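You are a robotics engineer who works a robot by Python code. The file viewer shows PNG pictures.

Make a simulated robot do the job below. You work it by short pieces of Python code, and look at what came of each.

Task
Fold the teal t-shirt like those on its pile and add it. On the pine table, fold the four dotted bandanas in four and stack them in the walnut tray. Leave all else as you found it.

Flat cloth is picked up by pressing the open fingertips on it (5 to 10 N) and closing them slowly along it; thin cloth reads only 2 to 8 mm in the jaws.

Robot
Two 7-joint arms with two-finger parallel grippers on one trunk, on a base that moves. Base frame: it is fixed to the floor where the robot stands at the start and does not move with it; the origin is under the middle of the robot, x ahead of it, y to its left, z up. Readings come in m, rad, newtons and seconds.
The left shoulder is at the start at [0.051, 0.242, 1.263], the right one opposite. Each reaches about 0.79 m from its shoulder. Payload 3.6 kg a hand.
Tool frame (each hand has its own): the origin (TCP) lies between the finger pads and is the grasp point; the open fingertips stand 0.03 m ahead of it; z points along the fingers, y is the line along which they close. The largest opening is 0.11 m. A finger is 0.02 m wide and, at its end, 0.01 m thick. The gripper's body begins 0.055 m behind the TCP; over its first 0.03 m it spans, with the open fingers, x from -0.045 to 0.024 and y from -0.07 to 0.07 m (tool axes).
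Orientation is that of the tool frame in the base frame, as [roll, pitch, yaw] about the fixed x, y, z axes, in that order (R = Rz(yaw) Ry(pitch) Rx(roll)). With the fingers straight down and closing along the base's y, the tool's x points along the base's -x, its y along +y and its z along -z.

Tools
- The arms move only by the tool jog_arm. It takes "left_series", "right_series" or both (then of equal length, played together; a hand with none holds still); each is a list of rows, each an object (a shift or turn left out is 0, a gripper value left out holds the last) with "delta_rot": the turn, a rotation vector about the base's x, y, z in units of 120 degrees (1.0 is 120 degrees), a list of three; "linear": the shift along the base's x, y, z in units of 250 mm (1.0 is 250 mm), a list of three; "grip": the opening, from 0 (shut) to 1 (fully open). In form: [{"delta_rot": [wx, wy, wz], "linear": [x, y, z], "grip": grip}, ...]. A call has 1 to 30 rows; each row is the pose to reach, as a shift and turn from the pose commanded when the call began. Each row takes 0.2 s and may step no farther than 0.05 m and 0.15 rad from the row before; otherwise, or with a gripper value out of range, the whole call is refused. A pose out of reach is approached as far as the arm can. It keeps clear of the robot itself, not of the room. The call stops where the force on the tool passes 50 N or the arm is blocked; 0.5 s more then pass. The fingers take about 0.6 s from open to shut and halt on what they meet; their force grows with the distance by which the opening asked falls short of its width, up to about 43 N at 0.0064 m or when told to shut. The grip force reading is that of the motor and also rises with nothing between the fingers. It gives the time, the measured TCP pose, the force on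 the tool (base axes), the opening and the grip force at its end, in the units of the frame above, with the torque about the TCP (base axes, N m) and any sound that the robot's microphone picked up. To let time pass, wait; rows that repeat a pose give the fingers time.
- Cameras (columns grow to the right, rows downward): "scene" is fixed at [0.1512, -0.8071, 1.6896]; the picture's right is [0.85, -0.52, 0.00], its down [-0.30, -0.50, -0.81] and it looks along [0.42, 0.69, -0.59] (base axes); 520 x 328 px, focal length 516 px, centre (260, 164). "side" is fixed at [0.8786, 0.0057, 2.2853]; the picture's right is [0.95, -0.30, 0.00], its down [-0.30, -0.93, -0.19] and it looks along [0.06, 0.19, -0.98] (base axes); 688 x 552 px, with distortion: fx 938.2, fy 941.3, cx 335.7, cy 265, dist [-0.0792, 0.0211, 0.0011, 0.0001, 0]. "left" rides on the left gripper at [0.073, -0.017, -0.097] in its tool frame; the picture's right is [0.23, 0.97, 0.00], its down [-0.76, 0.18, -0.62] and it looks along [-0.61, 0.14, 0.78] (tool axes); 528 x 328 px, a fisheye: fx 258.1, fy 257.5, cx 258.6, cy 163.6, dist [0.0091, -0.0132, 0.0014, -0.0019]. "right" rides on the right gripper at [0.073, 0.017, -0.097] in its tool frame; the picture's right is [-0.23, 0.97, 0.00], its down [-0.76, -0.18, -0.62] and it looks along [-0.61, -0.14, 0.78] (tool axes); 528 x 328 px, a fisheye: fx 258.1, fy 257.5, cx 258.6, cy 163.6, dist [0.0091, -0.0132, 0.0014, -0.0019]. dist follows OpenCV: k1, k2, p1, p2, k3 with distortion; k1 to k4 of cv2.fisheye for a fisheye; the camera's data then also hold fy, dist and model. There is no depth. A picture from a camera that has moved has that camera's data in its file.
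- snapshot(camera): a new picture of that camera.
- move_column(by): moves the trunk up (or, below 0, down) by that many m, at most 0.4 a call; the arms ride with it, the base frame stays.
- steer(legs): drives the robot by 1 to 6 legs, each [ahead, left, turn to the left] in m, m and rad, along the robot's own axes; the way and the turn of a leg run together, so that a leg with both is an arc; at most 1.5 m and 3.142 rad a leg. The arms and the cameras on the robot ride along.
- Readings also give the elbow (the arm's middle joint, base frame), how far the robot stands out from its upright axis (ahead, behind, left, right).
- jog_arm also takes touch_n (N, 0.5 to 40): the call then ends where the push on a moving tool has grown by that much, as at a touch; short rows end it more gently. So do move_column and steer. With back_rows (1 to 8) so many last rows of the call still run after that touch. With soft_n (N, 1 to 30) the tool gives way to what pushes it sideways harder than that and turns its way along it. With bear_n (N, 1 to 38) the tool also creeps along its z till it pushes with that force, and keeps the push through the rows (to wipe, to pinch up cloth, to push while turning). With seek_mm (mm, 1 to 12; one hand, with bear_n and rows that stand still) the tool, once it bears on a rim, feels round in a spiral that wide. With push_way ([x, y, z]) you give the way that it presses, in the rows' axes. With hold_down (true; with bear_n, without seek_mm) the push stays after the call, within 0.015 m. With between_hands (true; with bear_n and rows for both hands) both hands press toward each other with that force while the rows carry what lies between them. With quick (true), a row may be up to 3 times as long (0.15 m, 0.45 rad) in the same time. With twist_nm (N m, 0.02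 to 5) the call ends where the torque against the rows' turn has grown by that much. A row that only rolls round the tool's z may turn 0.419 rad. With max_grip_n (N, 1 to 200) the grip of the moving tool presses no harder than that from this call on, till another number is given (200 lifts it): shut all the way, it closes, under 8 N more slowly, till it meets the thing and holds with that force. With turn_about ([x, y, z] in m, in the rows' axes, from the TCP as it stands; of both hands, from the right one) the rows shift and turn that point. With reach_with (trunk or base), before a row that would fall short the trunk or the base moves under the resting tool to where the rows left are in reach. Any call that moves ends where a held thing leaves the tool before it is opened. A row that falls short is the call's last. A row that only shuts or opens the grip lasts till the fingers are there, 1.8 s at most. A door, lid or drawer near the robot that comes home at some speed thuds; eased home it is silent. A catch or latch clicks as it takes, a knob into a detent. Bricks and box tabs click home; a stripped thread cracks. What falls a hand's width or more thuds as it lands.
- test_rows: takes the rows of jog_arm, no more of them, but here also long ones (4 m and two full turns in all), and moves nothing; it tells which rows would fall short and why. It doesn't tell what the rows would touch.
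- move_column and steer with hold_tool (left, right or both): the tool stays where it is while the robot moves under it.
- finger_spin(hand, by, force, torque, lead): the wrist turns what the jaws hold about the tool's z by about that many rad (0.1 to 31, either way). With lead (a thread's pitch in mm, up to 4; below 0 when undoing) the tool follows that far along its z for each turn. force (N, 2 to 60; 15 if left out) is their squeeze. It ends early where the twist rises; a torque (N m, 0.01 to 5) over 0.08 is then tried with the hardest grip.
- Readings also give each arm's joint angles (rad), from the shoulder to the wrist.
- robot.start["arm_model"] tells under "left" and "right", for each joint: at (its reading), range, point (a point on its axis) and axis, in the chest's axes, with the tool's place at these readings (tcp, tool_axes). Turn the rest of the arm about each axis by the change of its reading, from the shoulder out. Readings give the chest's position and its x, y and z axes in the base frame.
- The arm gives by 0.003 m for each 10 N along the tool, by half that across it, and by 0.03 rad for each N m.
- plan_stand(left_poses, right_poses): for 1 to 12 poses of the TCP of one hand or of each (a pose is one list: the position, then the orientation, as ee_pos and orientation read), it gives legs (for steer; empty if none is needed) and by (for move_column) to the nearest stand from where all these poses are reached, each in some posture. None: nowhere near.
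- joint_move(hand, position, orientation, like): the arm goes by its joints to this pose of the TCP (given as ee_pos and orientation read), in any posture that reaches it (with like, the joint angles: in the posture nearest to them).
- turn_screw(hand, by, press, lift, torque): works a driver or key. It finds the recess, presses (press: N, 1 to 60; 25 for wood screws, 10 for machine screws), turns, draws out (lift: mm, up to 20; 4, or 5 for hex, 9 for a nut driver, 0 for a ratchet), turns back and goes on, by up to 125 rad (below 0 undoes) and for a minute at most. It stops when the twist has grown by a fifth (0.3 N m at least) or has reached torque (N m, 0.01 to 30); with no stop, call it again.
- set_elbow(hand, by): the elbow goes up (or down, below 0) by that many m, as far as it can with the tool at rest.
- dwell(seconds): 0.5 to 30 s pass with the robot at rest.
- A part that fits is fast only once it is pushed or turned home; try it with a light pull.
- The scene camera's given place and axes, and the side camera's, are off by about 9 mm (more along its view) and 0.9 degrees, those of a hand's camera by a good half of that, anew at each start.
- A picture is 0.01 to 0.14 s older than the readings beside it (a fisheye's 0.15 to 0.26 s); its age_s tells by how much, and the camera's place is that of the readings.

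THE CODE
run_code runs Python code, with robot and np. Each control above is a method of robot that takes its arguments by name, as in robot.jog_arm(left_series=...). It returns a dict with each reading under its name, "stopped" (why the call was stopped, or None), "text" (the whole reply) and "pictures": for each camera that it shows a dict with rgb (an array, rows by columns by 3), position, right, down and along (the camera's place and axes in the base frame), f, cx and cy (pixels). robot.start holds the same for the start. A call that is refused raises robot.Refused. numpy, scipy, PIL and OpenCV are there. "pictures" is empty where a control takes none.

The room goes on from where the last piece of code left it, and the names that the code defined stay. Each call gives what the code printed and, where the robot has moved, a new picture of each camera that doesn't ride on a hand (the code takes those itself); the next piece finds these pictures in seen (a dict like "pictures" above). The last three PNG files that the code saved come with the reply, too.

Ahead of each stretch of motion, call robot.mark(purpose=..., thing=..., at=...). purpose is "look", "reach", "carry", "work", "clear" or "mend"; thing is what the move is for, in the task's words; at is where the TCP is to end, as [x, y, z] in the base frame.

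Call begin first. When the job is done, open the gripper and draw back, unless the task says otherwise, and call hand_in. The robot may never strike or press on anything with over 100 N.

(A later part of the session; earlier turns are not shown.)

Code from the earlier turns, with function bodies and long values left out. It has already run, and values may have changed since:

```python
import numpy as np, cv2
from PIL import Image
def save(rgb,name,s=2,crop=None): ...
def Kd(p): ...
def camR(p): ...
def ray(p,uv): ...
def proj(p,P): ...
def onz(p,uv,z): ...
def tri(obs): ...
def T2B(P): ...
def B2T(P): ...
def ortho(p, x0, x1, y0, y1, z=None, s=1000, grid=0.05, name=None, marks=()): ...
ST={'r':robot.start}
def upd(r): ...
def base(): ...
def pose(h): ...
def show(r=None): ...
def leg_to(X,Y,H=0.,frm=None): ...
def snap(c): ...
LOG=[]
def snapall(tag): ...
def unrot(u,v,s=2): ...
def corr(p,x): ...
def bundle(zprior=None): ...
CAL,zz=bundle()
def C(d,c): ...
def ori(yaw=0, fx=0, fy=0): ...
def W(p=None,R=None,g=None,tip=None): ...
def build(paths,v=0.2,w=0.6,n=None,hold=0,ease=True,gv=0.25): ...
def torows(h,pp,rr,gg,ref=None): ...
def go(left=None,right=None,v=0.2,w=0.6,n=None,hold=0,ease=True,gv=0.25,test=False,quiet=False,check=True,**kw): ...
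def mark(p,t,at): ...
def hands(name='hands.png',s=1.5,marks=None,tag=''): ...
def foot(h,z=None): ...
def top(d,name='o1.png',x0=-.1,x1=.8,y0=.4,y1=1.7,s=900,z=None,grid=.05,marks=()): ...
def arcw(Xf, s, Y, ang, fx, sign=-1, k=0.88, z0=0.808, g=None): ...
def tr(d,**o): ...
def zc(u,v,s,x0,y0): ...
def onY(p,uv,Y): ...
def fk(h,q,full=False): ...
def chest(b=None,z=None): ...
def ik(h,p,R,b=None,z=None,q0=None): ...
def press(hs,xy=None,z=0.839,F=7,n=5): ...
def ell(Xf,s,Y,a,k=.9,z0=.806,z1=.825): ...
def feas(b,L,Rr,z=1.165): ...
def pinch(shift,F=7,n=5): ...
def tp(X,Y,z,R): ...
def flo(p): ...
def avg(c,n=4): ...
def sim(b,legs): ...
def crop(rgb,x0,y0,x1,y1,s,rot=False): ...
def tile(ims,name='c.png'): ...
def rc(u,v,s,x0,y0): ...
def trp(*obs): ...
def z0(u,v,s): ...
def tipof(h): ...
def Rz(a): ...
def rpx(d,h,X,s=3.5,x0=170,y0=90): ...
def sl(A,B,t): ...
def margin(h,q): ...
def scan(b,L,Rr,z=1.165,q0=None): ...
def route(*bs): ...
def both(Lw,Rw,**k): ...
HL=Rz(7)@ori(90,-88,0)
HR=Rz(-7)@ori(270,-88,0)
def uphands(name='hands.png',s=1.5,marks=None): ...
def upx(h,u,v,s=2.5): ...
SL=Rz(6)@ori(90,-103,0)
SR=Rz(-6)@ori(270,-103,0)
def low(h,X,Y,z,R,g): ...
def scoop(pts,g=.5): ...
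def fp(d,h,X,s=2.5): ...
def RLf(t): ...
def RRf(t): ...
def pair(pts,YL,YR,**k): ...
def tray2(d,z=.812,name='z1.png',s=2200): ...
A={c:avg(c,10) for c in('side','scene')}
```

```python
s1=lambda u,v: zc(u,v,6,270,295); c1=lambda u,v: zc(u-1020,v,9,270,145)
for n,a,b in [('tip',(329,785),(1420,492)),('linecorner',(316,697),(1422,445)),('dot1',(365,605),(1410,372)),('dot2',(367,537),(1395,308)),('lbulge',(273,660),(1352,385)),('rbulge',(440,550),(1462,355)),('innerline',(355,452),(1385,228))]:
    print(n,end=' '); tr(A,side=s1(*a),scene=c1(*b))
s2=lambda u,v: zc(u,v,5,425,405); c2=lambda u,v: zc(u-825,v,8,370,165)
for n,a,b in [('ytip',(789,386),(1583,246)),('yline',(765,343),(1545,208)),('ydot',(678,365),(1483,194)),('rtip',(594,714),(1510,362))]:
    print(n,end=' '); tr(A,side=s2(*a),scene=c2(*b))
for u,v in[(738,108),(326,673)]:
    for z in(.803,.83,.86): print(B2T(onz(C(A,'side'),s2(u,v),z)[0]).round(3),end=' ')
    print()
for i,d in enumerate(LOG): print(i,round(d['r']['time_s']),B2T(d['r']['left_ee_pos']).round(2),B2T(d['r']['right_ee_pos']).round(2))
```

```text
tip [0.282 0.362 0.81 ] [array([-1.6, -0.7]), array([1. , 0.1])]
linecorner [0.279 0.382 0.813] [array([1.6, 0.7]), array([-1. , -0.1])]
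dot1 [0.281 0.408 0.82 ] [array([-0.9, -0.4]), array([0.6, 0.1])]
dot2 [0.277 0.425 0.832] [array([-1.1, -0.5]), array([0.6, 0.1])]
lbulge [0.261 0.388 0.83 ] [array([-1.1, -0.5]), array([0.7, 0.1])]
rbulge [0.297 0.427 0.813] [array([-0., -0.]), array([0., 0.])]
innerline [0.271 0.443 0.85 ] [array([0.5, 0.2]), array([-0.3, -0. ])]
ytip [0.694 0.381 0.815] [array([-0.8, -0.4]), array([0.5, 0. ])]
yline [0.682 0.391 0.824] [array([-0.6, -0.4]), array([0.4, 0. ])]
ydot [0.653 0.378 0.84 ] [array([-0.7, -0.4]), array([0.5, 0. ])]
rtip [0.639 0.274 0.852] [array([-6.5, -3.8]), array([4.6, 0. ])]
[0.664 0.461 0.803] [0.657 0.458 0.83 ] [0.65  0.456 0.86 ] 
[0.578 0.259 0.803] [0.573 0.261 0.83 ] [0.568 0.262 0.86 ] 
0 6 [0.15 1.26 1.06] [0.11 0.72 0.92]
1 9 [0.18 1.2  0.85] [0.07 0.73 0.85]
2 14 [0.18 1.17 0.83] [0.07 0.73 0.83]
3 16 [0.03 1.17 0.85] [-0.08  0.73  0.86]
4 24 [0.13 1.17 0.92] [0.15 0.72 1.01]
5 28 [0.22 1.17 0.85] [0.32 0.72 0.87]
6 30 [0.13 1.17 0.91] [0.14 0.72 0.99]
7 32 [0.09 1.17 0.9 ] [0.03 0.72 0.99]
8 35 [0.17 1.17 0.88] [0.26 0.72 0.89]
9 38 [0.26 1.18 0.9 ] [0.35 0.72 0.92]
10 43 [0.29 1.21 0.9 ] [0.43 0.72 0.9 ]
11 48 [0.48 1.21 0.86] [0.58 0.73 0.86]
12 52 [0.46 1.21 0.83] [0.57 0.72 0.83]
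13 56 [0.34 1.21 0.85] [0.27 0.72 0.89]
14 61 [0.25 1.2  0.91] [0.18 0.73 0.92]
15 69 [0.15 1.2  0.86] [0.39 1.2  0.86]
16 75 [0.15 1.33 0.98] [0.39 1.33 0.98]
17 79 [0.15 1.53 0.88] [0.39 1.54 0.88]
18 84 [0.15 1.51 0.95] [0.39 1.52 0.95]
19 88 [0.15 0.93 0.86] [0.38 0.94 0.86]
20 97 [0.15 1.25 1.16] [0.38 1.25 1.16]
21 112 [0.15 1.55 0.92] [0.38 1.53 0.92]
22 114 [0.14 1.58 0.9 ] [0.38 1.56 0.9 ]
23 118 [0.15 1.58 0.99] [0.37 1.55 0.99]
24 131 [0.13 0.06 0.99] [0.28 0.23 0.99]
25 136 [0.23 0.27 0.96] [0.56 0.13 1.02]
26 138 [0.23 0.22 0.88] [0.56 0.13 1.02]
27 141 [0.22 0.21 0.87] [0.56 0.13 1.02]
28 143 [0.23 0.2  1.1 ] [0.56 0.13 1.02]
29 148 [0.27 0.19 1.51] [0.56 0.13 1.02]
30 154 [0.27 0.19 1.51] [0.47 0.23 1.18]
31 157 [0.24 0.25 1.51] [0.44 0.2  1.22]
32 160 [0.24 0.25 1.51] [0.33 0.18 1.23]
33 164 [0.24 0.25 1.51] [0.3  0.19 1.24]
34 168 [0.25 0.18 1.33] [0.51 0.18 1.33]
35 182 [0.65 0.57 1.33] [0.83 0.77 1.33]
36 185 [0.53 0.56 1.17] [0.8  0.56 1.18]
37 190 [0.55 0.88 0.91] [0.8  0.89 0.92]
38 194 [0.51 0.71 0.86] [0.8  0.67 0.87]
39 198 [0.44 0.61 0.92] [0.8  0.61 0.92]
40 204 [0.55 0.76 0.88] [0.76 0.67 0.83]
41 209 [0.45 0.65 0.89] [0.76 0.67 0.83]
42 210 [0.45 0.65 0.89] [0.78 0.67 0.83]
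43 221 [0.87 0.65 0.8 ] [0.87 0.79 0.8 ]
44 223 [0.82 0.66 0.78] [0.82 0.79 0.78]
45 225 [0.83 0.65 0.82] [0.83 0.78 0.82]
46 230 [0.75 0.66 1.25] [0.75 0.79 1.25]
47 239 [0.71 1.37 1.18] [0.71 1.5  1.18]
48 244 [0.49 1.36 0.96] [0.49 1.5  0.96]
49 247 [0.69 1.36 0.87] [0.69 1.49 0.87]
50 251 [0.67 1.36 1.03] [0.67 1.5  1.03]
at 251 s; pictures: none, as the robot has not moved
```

```python
def grid(rows,name):
    Wd=max(sum(i.shape[1] for i in r) for r in rows); out=[]
    for r in rows:
        H=max(i.shape[0] for i in r); a=np.hstack([np.pad(i,((0,H-i.shape[0]),(0,0),(0,0))) for i in r]); out.append(np.pad(a,((0,0),(0,Wd-a.shape[1]),(0,0))))
    Image.fromarray(np.vstack(out)).save(name)
grid([[LOG[i]['scene']['rgb'] for i in(29,31,33)],[LOG[i]['scene']['rgb'] for i in(34,36,37)],[LOG[i]['right']['rgb'][::-1,::-1] for i in(31,32,33)]],'z1.png')
grid([[crop(LOG[25]['left']['rgb'],0,0,528,328,1.8,True),crop(LOG[25]['right']['rgb'],0,0,528,328,1.8,True)],[crop(LOG[26]['left']['rgb'],0,0,528,328,1.8,True),crop(LOG[24]['right']['rgb'],0,0,528,328,1.8,True)]],'z2.png')
```

```text
at 251 s; pictures: z1.png, z2.png
```

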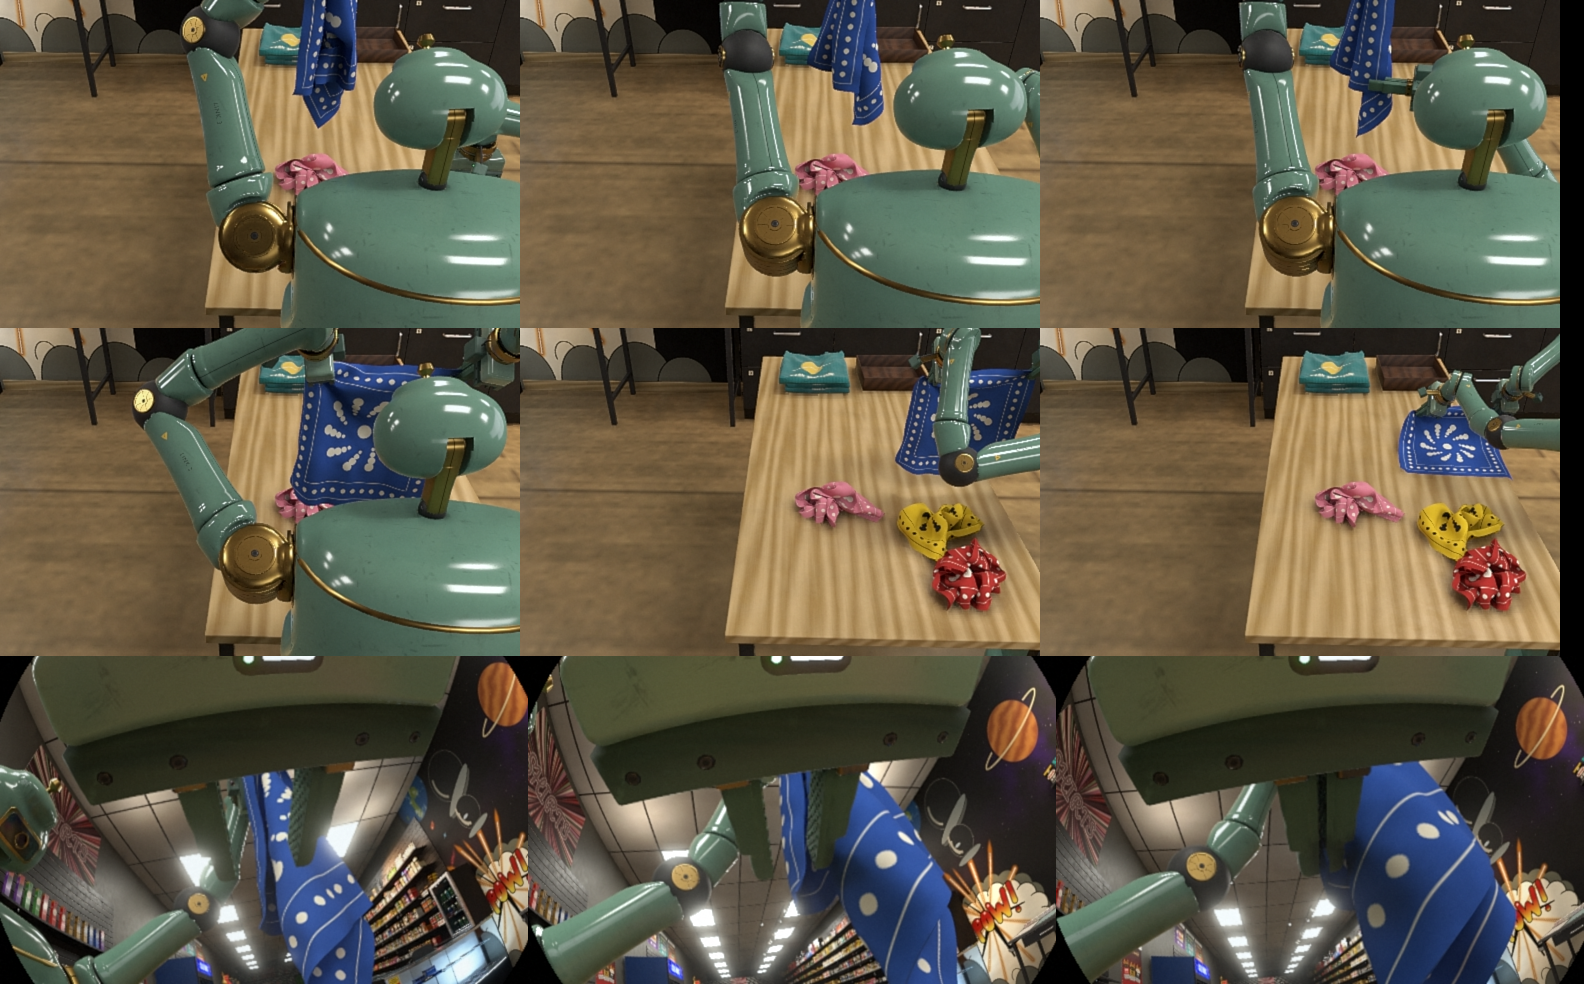

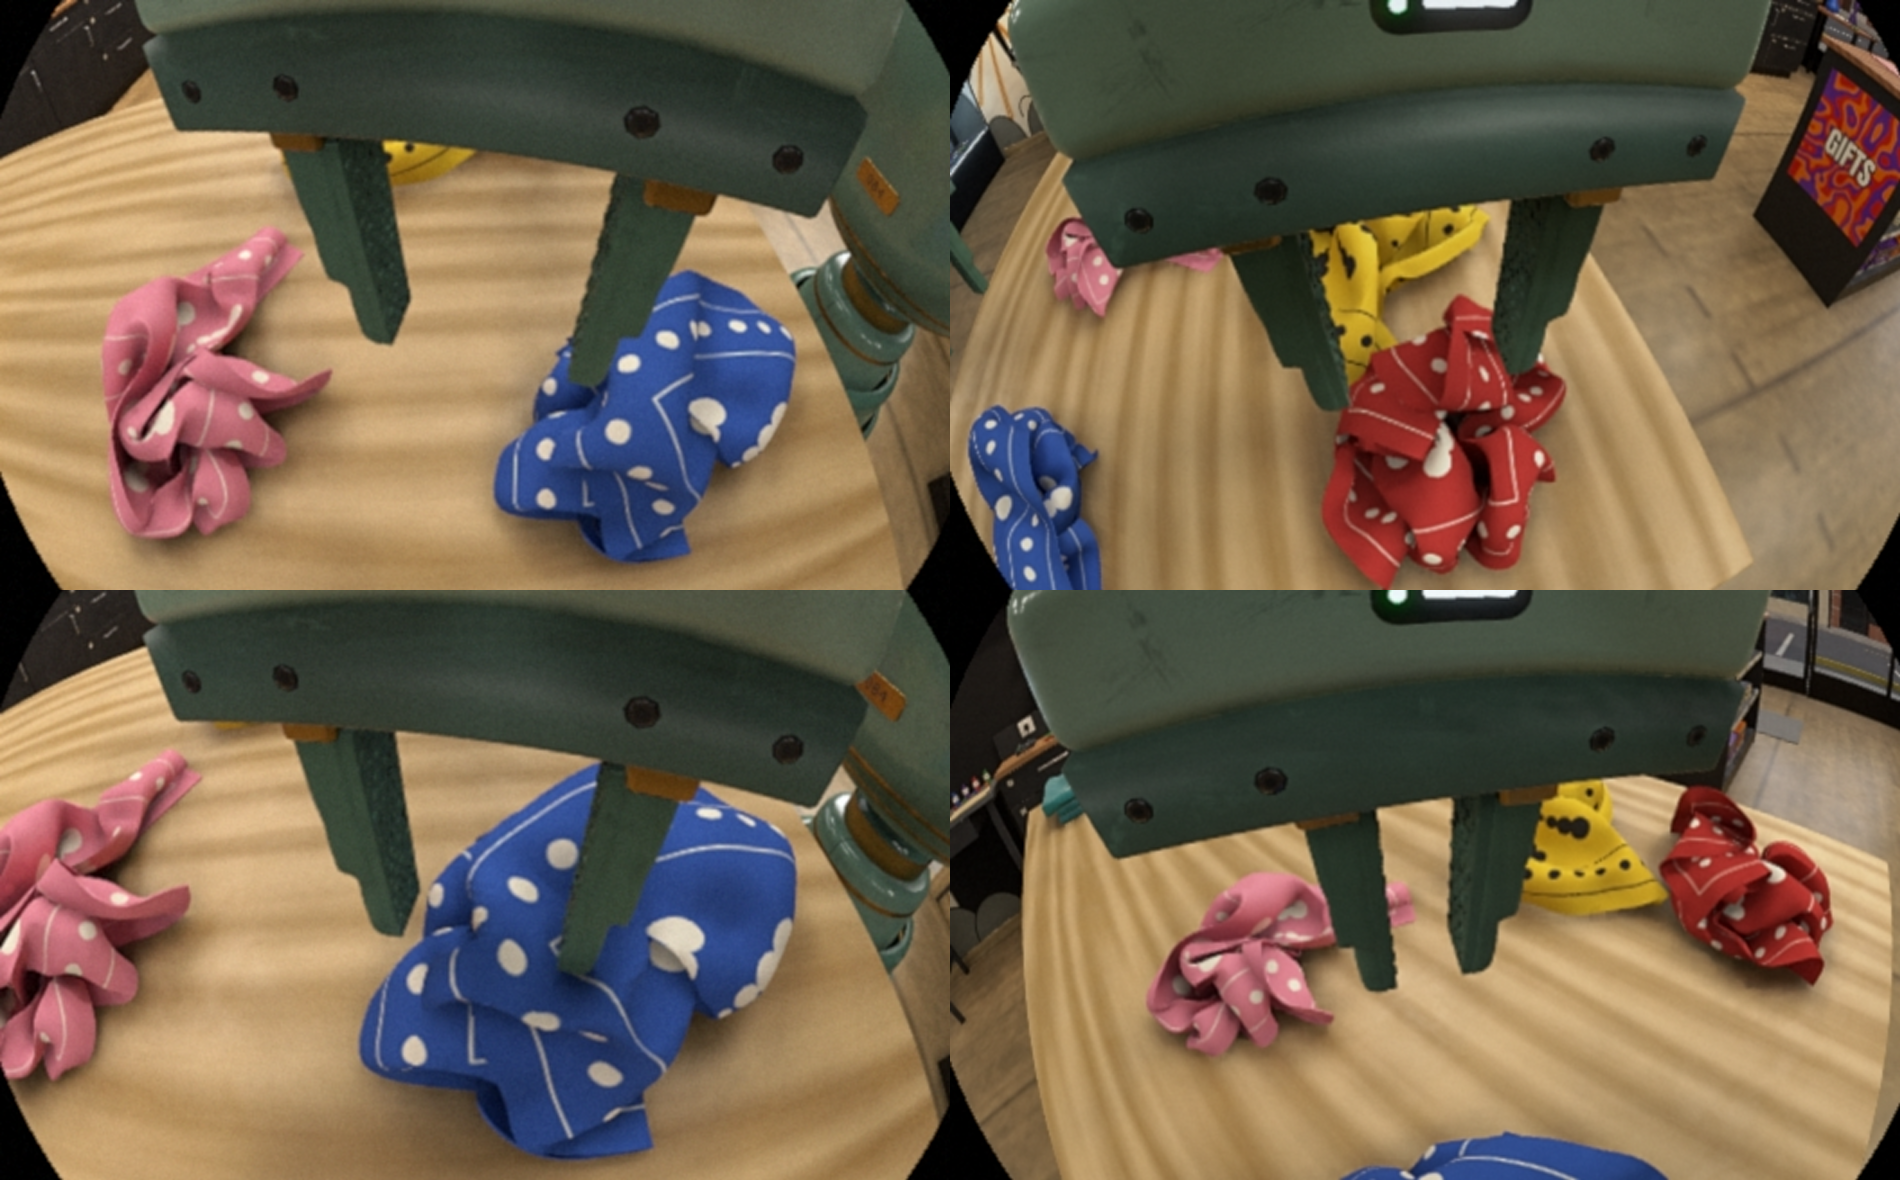

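```python
def zy(z,y):
    z=np.array(z,float);z/=np.linalg.norm(z);y=np.array(y,float);y-=z*(y@z);y/=np.linalg.norm(y); return np.c_[np.cross(y,z),y,z]
RG=zy([.40,.50,-.77],[-.72,-.2,-.62]); print(RG.round(2))
R0=pose('left')[1]
def path(ps,k=3):
    out=[]
    for (p,R),(q,S) in zip(ps[:-1],ps[1:]):
        for t in np.arange(1,k+1)/k: out.append((p+(q-p)*t,sl(R,S,t)))
    return out
for b in [(1.06,.37,135),(1.0,.40,135),(.96,.42,135),(.94,.42,130),(.94,.45,135),(.97,.40,125)]:
    bb=np.array([b[0],b[1],np.radians(b[2])]); Rb=Rz(b[2]-180)
    def rel(h):
        p,R=pose(h); q=Rb@(p-np.r_[base()[:2],0])+np.r_[bb[:2],0]; return q,Rb@R
    L=path([rel('left'),tp(.25,.35,.88,RG),tp(.277,.385,.815,RG),tp(.32,.42,1.1,ori(70,10,30)),tp(.42,.55,1.42,ori(0,0,60))])
    Rr=path([rel('right'),tp(.62,.6,1.12,ori(180,-90,0)),tp(.47,.56,1.12,ori(180,-90,0))])
    print(b,scan(bb,L,Rr).round(3))
```

```text
[[ 0.48 -0.78  0.4 ]
 [-0.83 -0.25  0.5 ]
 [-0.29 -0.57 -0.77]]
(1.06, 0.37, 135) [0.062 0.159 0.194 0.614 0.    0.183 1.441 0.318]
(1.0, 0.4, 135) [0.017 0.159 0.194 0.581 0.    0.144 1.732 0.256]
(0.96, 0.42, 135) [0.    0.107 0.654 0.54  0.    0.01  1.895 0.216]
(0.94, 0.42, 130) [0.    0.01  0.943 0.52  0.003 0.01  1.908 0.206]
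(0.94, 0.45, 135) [0.    0.015 0.841 0.52  0.012 0.01  1.945 0.18 ]
(0.97, 0.4, 125) [0.    0.01  0.709 0.551 0.    0.133 1.711 0.239]
at 251 s; pictures: none, as the robot has not moved
```

```python
mark('reach','pink dotted bandana',[.27,.38,.84])
upd(robot.steer(legs=route((.96,.41,130))))
show()
P=snapall('')
pg=np.array([.277,.383,.818])
go(left=[W(tip=[.36,.52,1.0],R=sl(pose('left')[1],RG,.6),g=.4),W(tip=[.26,.36,.95],R=sl(pose('left')[1],RG,.93)),W(tip=pg-.075*RG[:,2]+[0,0,.008],R=RG,g=.32)],v=.25,w=.8)
P1=hands(marks={'left':[[.282,.362,.81],[.279,.382,.813],[.281,.408,.82],[.261,.388,.83]]},s=1.8)
```

```text
leg dist 0.42 edge dist 0.18
t 257.4 stop: None base [0.944 0.401 2.252] chestz 1.1642
  l [0.5289 0.7948 1.0285] z [-0.19  0.18 -0.96] y [-0.69  0.68  0.26] F [ 0.3 -0.7  0. ] gap 0.0505 gf 0.2 elb [0.45 0.5  1.14] q [1.65, 0.32, -1.28, 1.53, 1.97, -2.18, 0.44]
  r [0.6338 0.8807 1.0293] z [-0.14  0.22 -0.97] y [ 0.53 -0.81 -0.26] F [ 0.1 -0.9  0.8] gap 0.0502 gf 0.1 elb [0.95 0.89 1.21] q [1.9, 0.32, -1.63, 1.5, 2.04, -1.81, 0.28]
t 261.8 stop: None base [0.944 0.401 2.252] chestz 1.1646
  l [0.2348 0.3299 0.9066] z [ 0.4   0.5  -0.77] y [-0.78 -0.25 -0.57] F [ 0.1 -1.   0.2] gap 0.0343 gf 0.0 elb [0.43 0.16 1.12] q [0.69, 1.42, -0.71, 0.97, 2.85, -1.93, -0.21]
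  r [0.633  0.8803 1.0295] z [-0.14  0.22 -0.97] y [ 0.53 -0.81 -0.26] F [-0.2 -1.   0.6] gap 0.0502 gf 0.1 elb [0.95 0.89 1.21] q [1.9, 0.32, -1.63, 1.5, 2.03, -1.81, 0.28]
at 262 s; pictures: scene, side, hands.png
```

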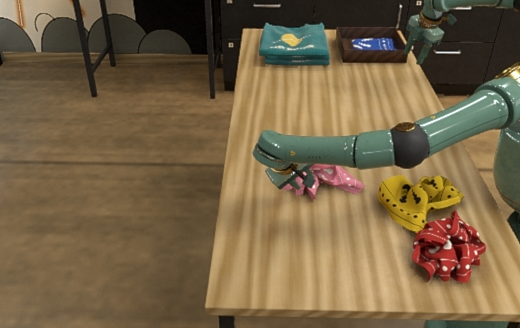

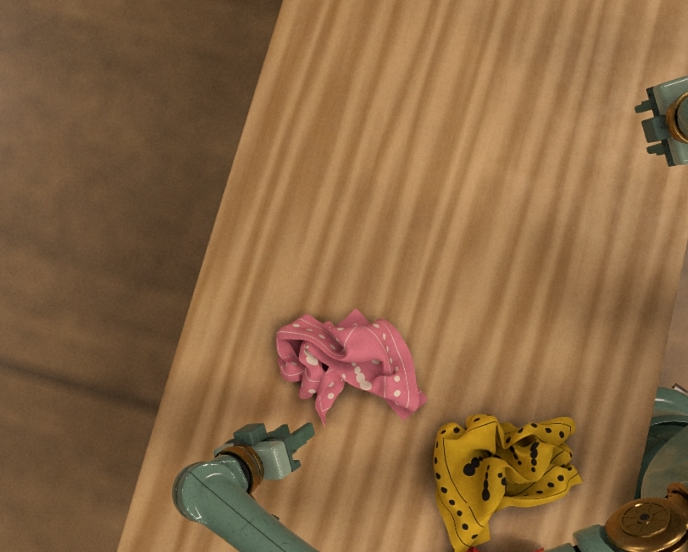

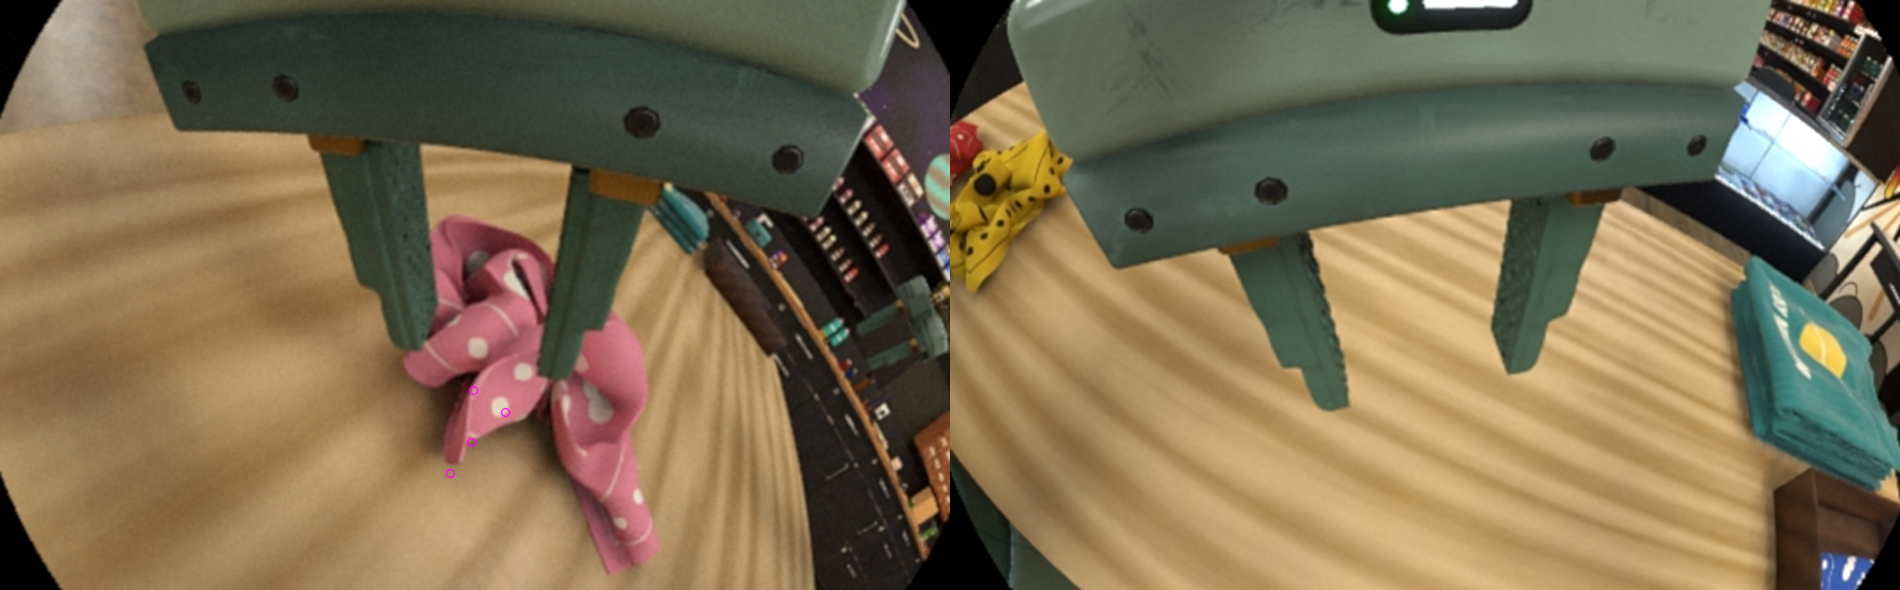

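```python
Lp=avg('left',6)
tile([crop(Lp['rgb'],215,170,325,275,9,True),crop(A['side']['rgb'],305,365,355,432,14)],'z1.png')
```

```text
at 262 s; pictures: z1.png
```

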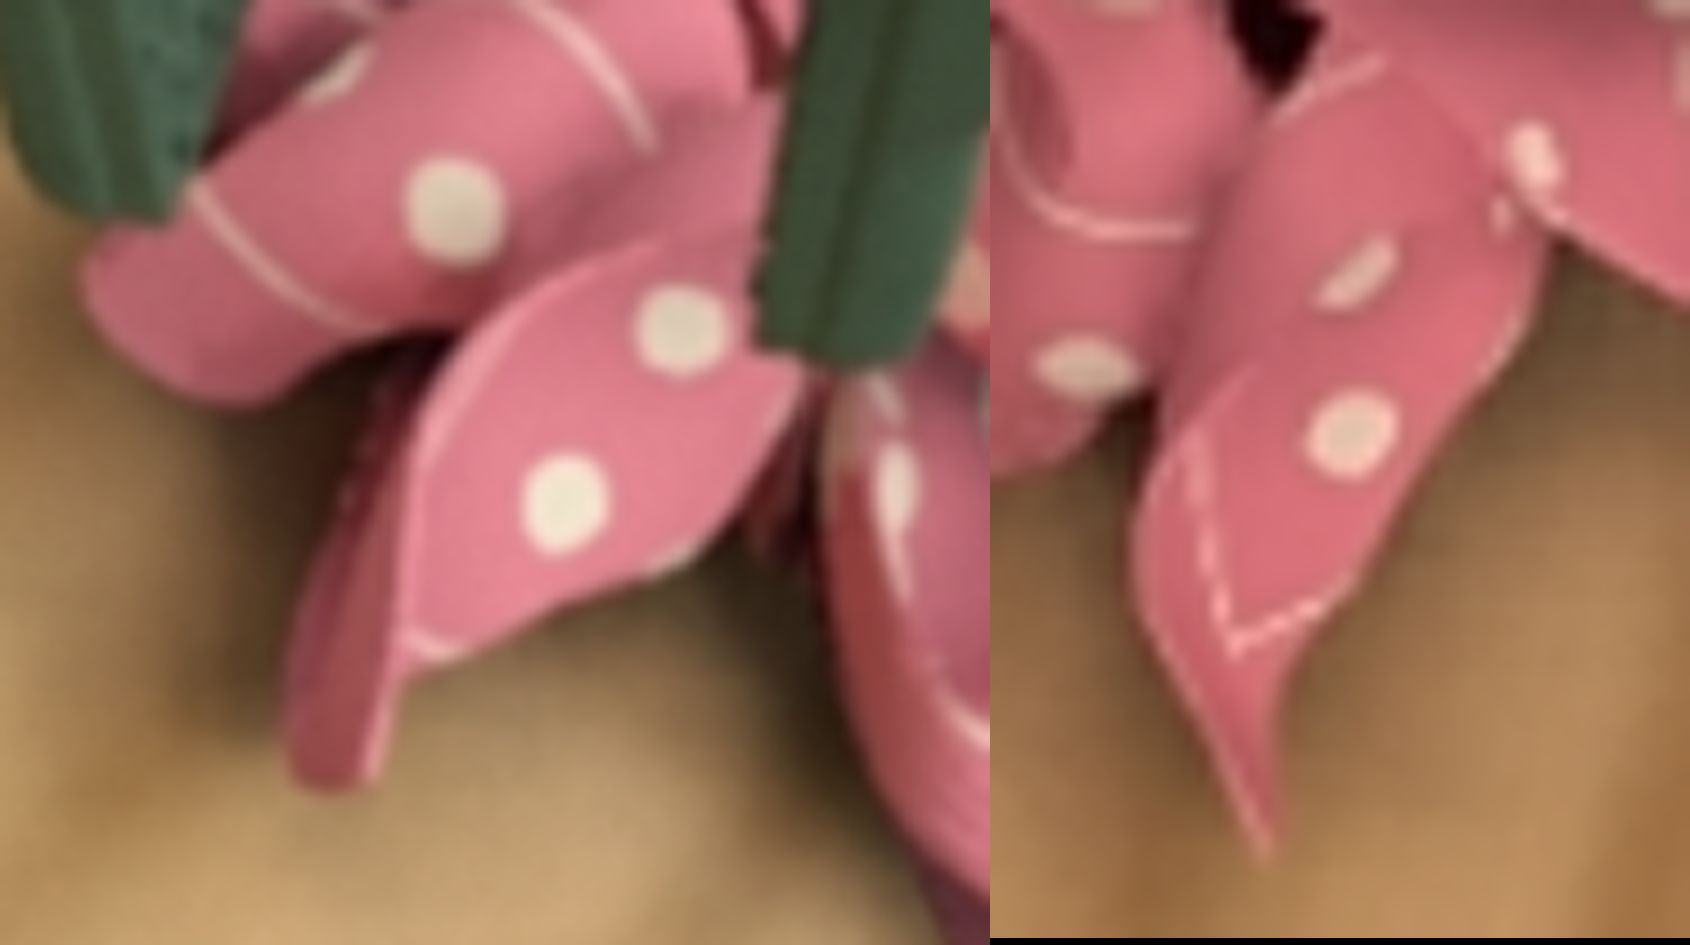

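```python
l=lambda u,v:('left',Lp,rc(u,v,9,215,170)); s=lambda u,v:('side',A['side'],zc(u-990,v,14,305,365)); c=lambda u,v:('scene',A['scene'],c1(u,v))
d1=trp(l(567,503),s(1352,436)); d2=trp(l(683,330),s(1357,275))
t1=trp(l(372,783),s(1266,860)); t2=trp(l(300,780),s(1266,860))
lc=trp(l(405,635),s(1236,650)); e=trp(l(450,657),s(1335,600))
b1=trp(l(420,450),s(1140,520))
for q in([.282,.362,.81],[.28,.365,.82],[.28,.365,.83]): print(q,(np.array([527,327])-proj(corr(Lp,CAL['left']),T2B(q))[0]-[215,170])*9)
```

```text
[0.28  0.408 0.819] [[-1.6, -2.4], [-1.5, -0.7]]
[0.275 0.425 0.833] [[-2.0, -2.9], [-1.9, -0.8]]
[0.283 0.361 0.821] [[-1.7, -2.9], [-1.5, -0.8]]
[0.281 0.361 0.813] [[-2.8, -4.6], [-2.4, -1.3]]
[0.275 0.382 0.816] [[-0.4, -0.7], [-0.4, -0.2]]
[0.283 0.391 0.809] [[-1.4, -2.3], [-1.3, -0.7]]
[0.262 0.392 0.823] [[0.2, 0.2], [0.1, 0.1]]
[0.282, 0.362, 0.81] [313.50781041 832.4705263 ]
[0.28, 0.365, 0.82] [381.90374878 756.18181394]
[0.28, 0.365, 0.83] [453.05834343 711.71340804]
at 262 s; pictures: none, as the robot has not moved
```

```python
RG=zy([.27,.25,-.93],[-.79,-.50,-.36]); u=-RG[:,1]
lp=np.array([.272,.3745,.8085]); mid=lp+u*.017
go(left=[W(tip=mid-.03*RG[:,2],R=RG,g=.31),W(tip=mid,R=RG,g=.31)],v=.07,w=.5)
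P2=snapall(''); tile([crop(P2['left']['rgb'],170,110,370,290,4.5,True),crop(P2['scene']['rgb'],270,145,370,210,8)],'z1.png')
```

```text
t 263.6 stop: None base [0.944 0.401 2.252] chestz 1.1646
  l [0.2773 0.3751 0.8427] z [ 0.27  0.25 -0.93] y [-0.79 -0.5  -0.37] F [-0.  -0.9  0.4] gap 0.0343 gf 0.1 elb [0.43 0.15 1.12] q [0.61, 1.44, -0.78, 1.4, 2.35, -1.5, 0.12]
  r [0.6332 0.8804 1.0296] z [-0.14  0.22 -0.97] y [ 0.53 -0.81 -0.26] F [-0.1 -1.   0.6] gap 0.0502 gf 0.0 elb [0.95 0.89 1.21] q [1.9, 0.32, -1.63, 1.5, 2.03, -1.81, 0.28]
at 264 s; pictures: scene, side, z1.png
```

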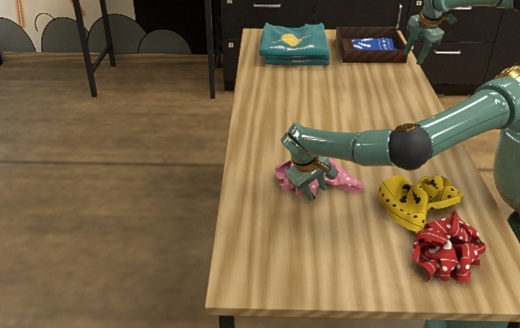

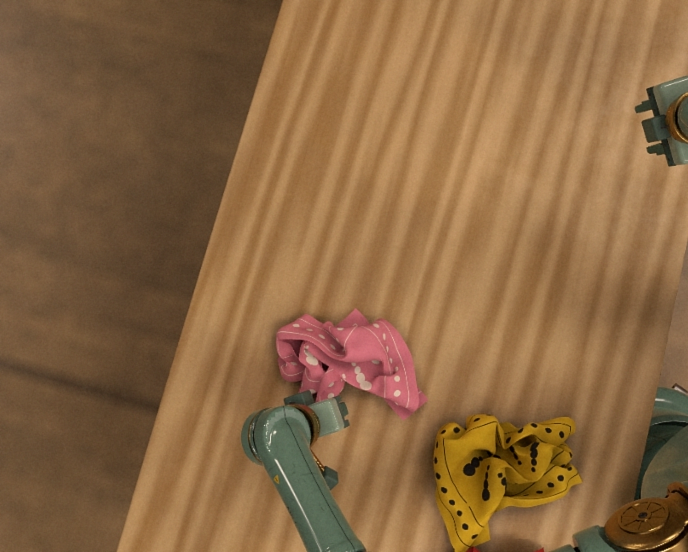

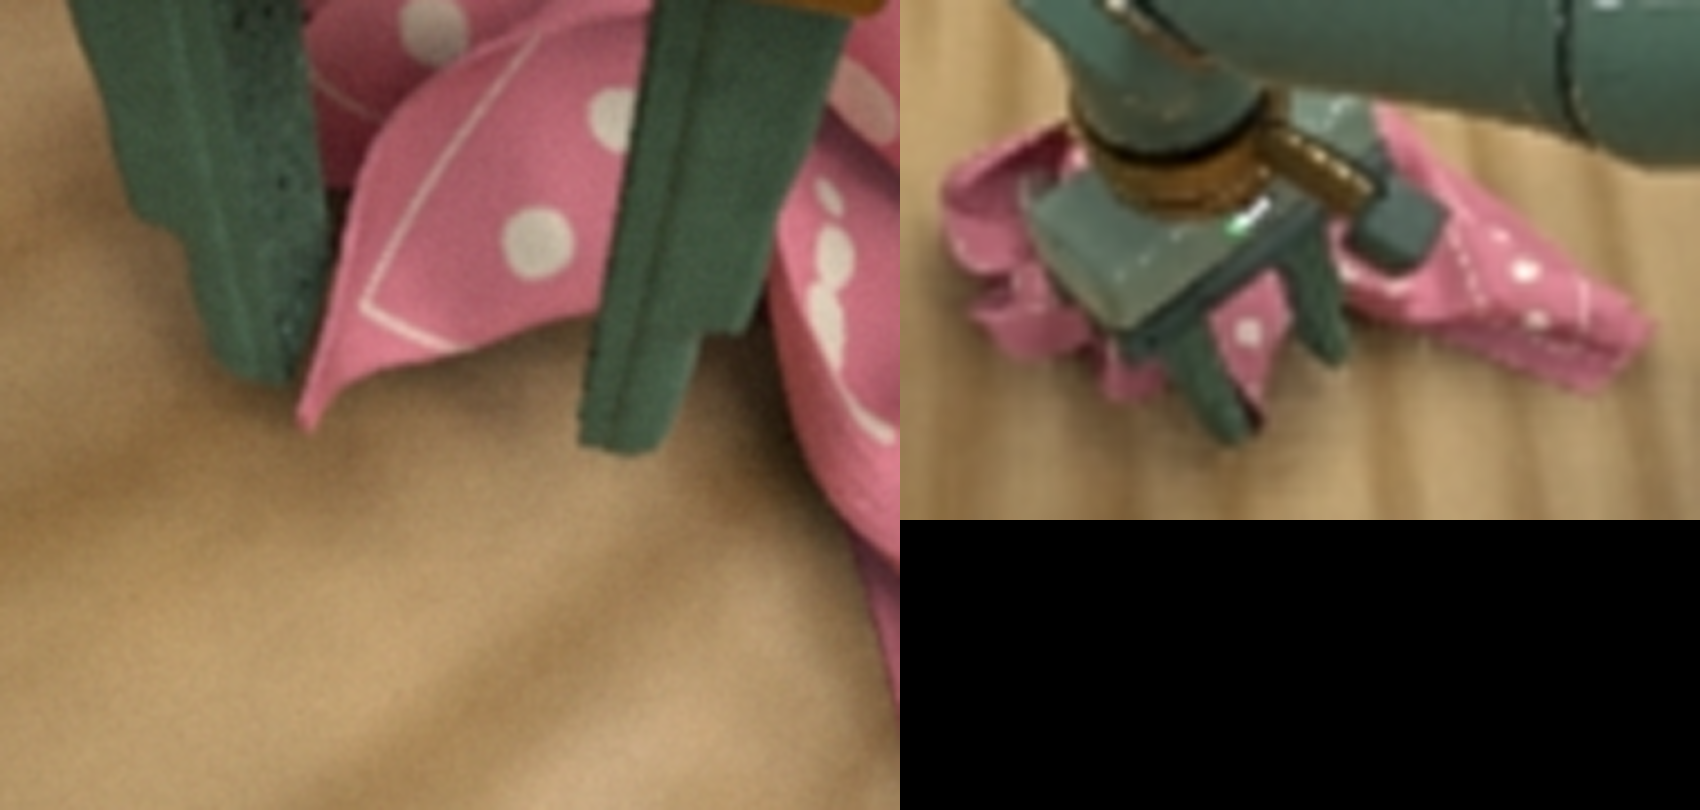

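```python
end=np.array([.2765,.3775,.8085])
go(left=W(tip=end,R=RG,g=0),n=4,ease=False,hold=2)
P3=snapall('')
mark('work','pink dotted bandana',[.42,.5,1.42])
go(left=W(tip=end+[0,.008,.07],R=RG),v=.15)
P4=snapall(''); tile([crop(P3['left']['rgb'],170,110,370,290,4.5,True),crop(P4['left']['rgb'],170,110,370,290,4.5,True)],'z1.png')
```

```text
t 264.9 stop: None base [0.944 0.401 2.252] chestz 1.1647
  l [0.2683 0.3711 0.8371] z [ 0.27  0.25 -0.93] y [-0.79 -0.5  -0.36] F [ 0.1 -0.7  0.6] gap 0.002 gf 43.3 elb [0.43 0.16 1.11] q [0.63, 1.42, -0.77, 1.34, 2.34, -1.53, 0.1]
  r [0.6333 0.8804 1.0296] z [-0.14  0.22 -0.97] y [ 0.53 -0.81 -0.26] F [-0.1 -0.8  0.5] gap 0.0502 gf 0.1 elb [0.95 0.89 1.21] q [1.9, 0.32, -1.63, 1.5, 2.03, -1.81, 0.28]
t 266.2 stop: None base [0.944 0.401 2.252] chestz 1.1646
  l [0.2685 0.3774 0.906 ] z [ 0.27  0.25 -0.93] y [-0.79 -0.5  -0.36] F [-0.1 -0.9 -0.3] gap 0.002 gf 42.9 elb [0.43 0.15 1.14] q [0.71, 1.5, -0.72, 1.43, 2.42, -1.69, 0.26]
  r [0.6332 0.8803 1.0295] z [-0.14  0.22 -0.97] y [ 0.53 -0.81 -0.26] F [-0.1 -1.   0.5] gap 0.0502 gf 0.2 elb [0.95 0.89 1.21] q [1.9, 0.32, -1.63, 1.5, 2.03, -1.81, 0.28]
at 266 s; pictures: scene, side, z1.png
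```

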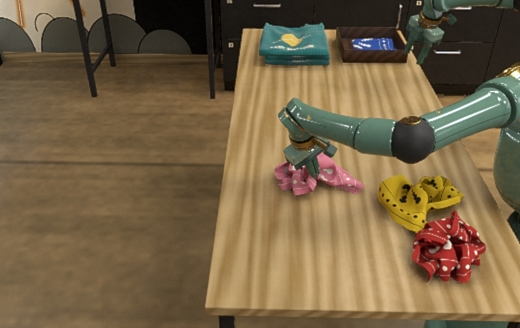

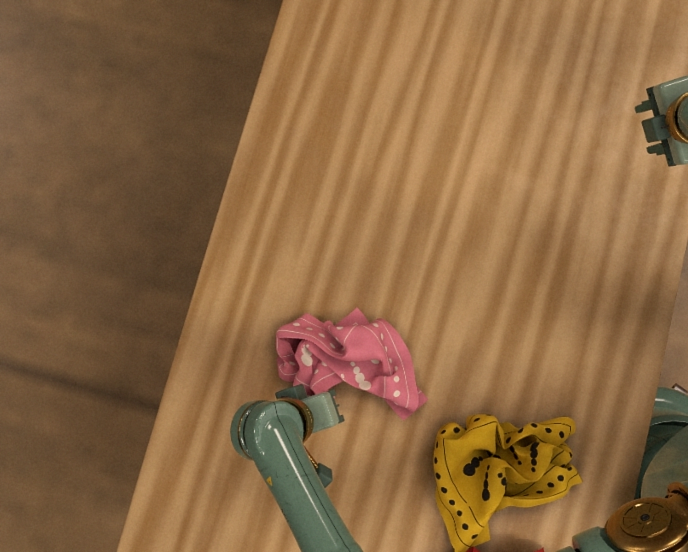

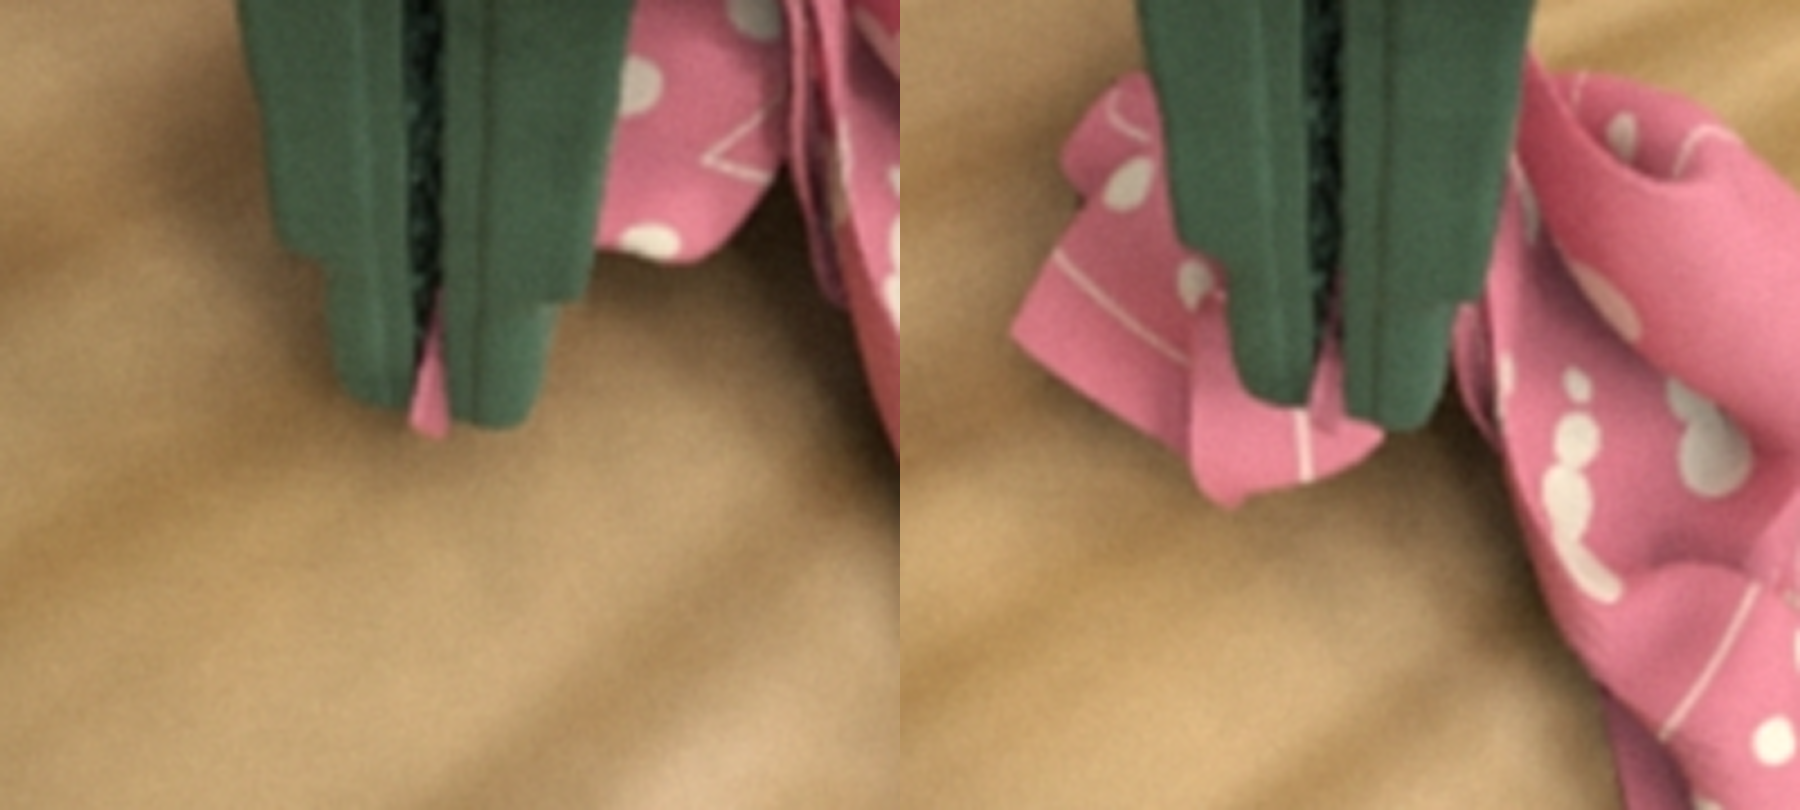

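```python
b0=base(); bL=np.array([1.06,.37,np.radians(135)])
def frm(p,R,b1,b2):
    Q=Rz(np.degrees(b2[2]-b1[2])); return Q@(np.array(p)-np.r_[b1[:2],0])+np.r_[b2[:2],0],Q@R
for fx,fy,z in[(-45,0,1.4),(-45,20,1.4),(-45,35,1.4),(-35,45,1.4),(-20,50,1.4),(0,60,1.4),(-45,20,1.36),(-55,20,1.4)]:
    H=frm(*tp(.40,.52,z,ori(0,fx,fy)),bL,b0)
    L=path([pose('left'),tp(.28,.45,1.1,sl(RG,H[1],.45)),H],5)
    print(fx,fy,z,H[0].round(2),scan(b0,L,[pose('right')])[:4].round(3))
```

```text
-45 0 1.4 [0.32 0.62 1.42] [0.    0.01  1.027 0.526]
-45 20 1.4 [0.32 0.61 1.42] [0.    0.01  1.289 0.514]
-45 35 1.4 [0.32 0.6  1.42] [0.    0.01  1.467 0.516]
-35 45 1.4 [0.32 0.6  1.42] [0.    0.01  1.404 0.545]
-20 50 1.4 [0.31 0.6  1.42] [0.    0.204 1.183 0.589]
0 60 1.4 [0.3  0.59 1.41] [0.    0.434 0.934 0.642]
-45 20 1.36 [0.32 0.61 1.38] [0.    0.01  1.462 0.514]
-55 20 1.4 [0.33 0.61 1.42] [0.    0.01  1.483 0.491]
at 266 s; pictures: none, as the robot has not moved
```

```python
H=frm(*tp(.40,.52,1.42,ori(0,-20,52)),bL,b0)
go(left=[W(tip=[.27,.43,1.08],R=sl(RG,H[1],.4)),W(tip=[.275,.5,1.3],R=sl(RG,H[1],.8)),W(p=H[0],R=H[1])],v=.25,w=.7)
Pa=snapall('')
upd(robot.steer(legs=route((1.06,.37,135)))); show()
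P=hands()
```

```text
t 270.6 stop: None base [0.944 0.401 2.252] chestz 1.1629
  l [0.3091 0.596  1.4366] z [-0.21  0.8  -0.57] y [0.21 0.6  0.77] F [ 0.3 -1.  -0.2] gap 0.002 gf 42.7 elb [0.42 0.37 1.27] q [2.1, 0.68, -0.47, 1.13, 2.12, -2.44, -1.07]
  r [0.6331 0.8804 1.0294] z [-0.14  0.22 -0.97] y [ 0.53 -0.81 -0.26] F [-0.2 -0.7  0.5] gap 0.0502 gf 0.0 elb [0.95 0.89 1.21] q [1.9, 0.32, -1.62, 1.51, 2.04, -1.81, 0.28]
leg dist 0.41 edge dist 0.16
t 273.4 stop: None base [1.058 0.365 2.351] chestz 1.163
  l [0.4075 0.4962 1.4359] z [-0.29  0.77 -0.57] y [0.15 0.62 0.77] F [ 0.3 -1.1 -0.4] gap 0.002 gf 43.1 elb [0.54 0.28 1.27] q [2.1, 0.68, -0.47, 1.13, 2.12, -2.44, -1.07]
  r [0.7001 0.814  1.0291] z [-0.17  0.2  -0.97] y [ 0.61 -0.75 -0.26] F [ 0.  -0.8  0.4] gap 0.0502 gf 0.0 elb [1.01 0.86 1.21] q [1.9, 0.32, -1.62, 1.51, 2.04, -1.81, 0.28]
at 274 s; pictures: scene, side, hands.png
```

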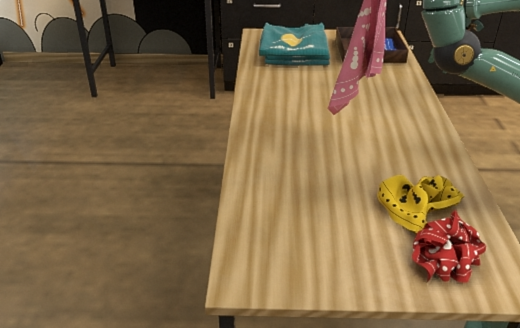

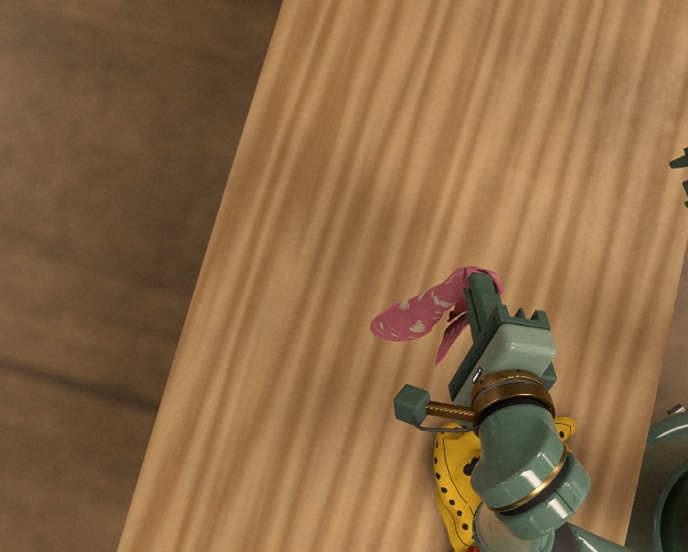

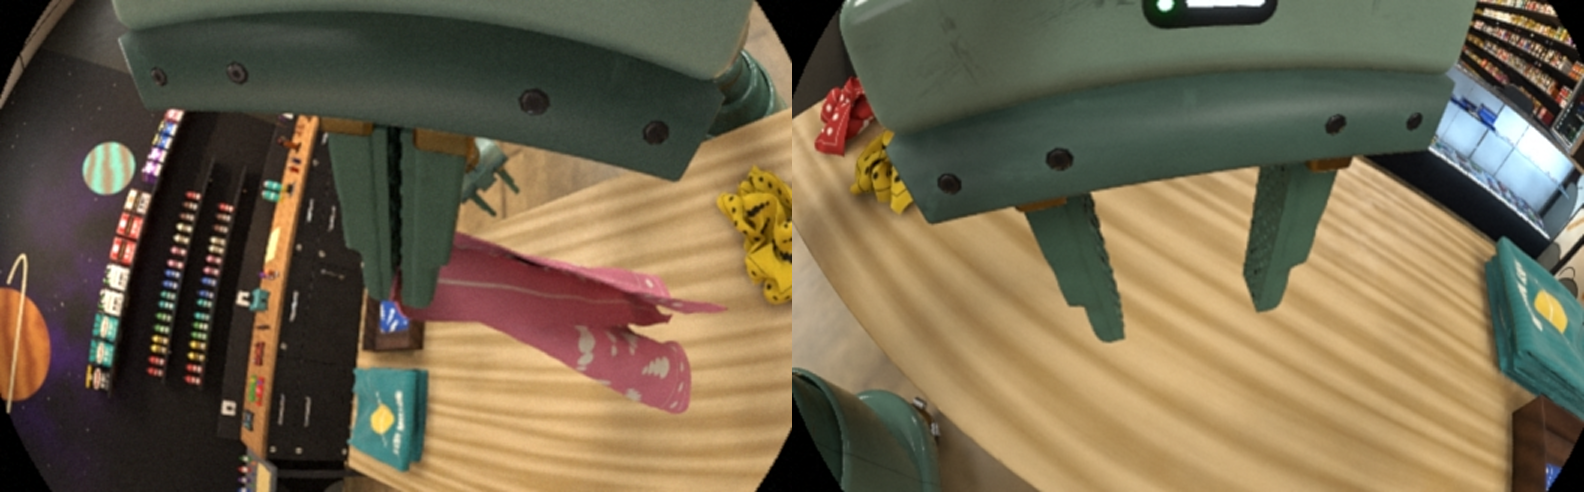

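```python
B={c:avg(c,6) for c in('side','scene','left')}
tile([crop(B['scene']['rgb'],315,0,415,125,7),crop(B['side']['rgb'],360,255,520,375,6)],'z1.png')
Image.fromarray(crop(B['left']['rgb'],250,140,500,290,7,True)).save('z2.png')
```

```text
at 279 s; pictures: z1.png, z2.png
```

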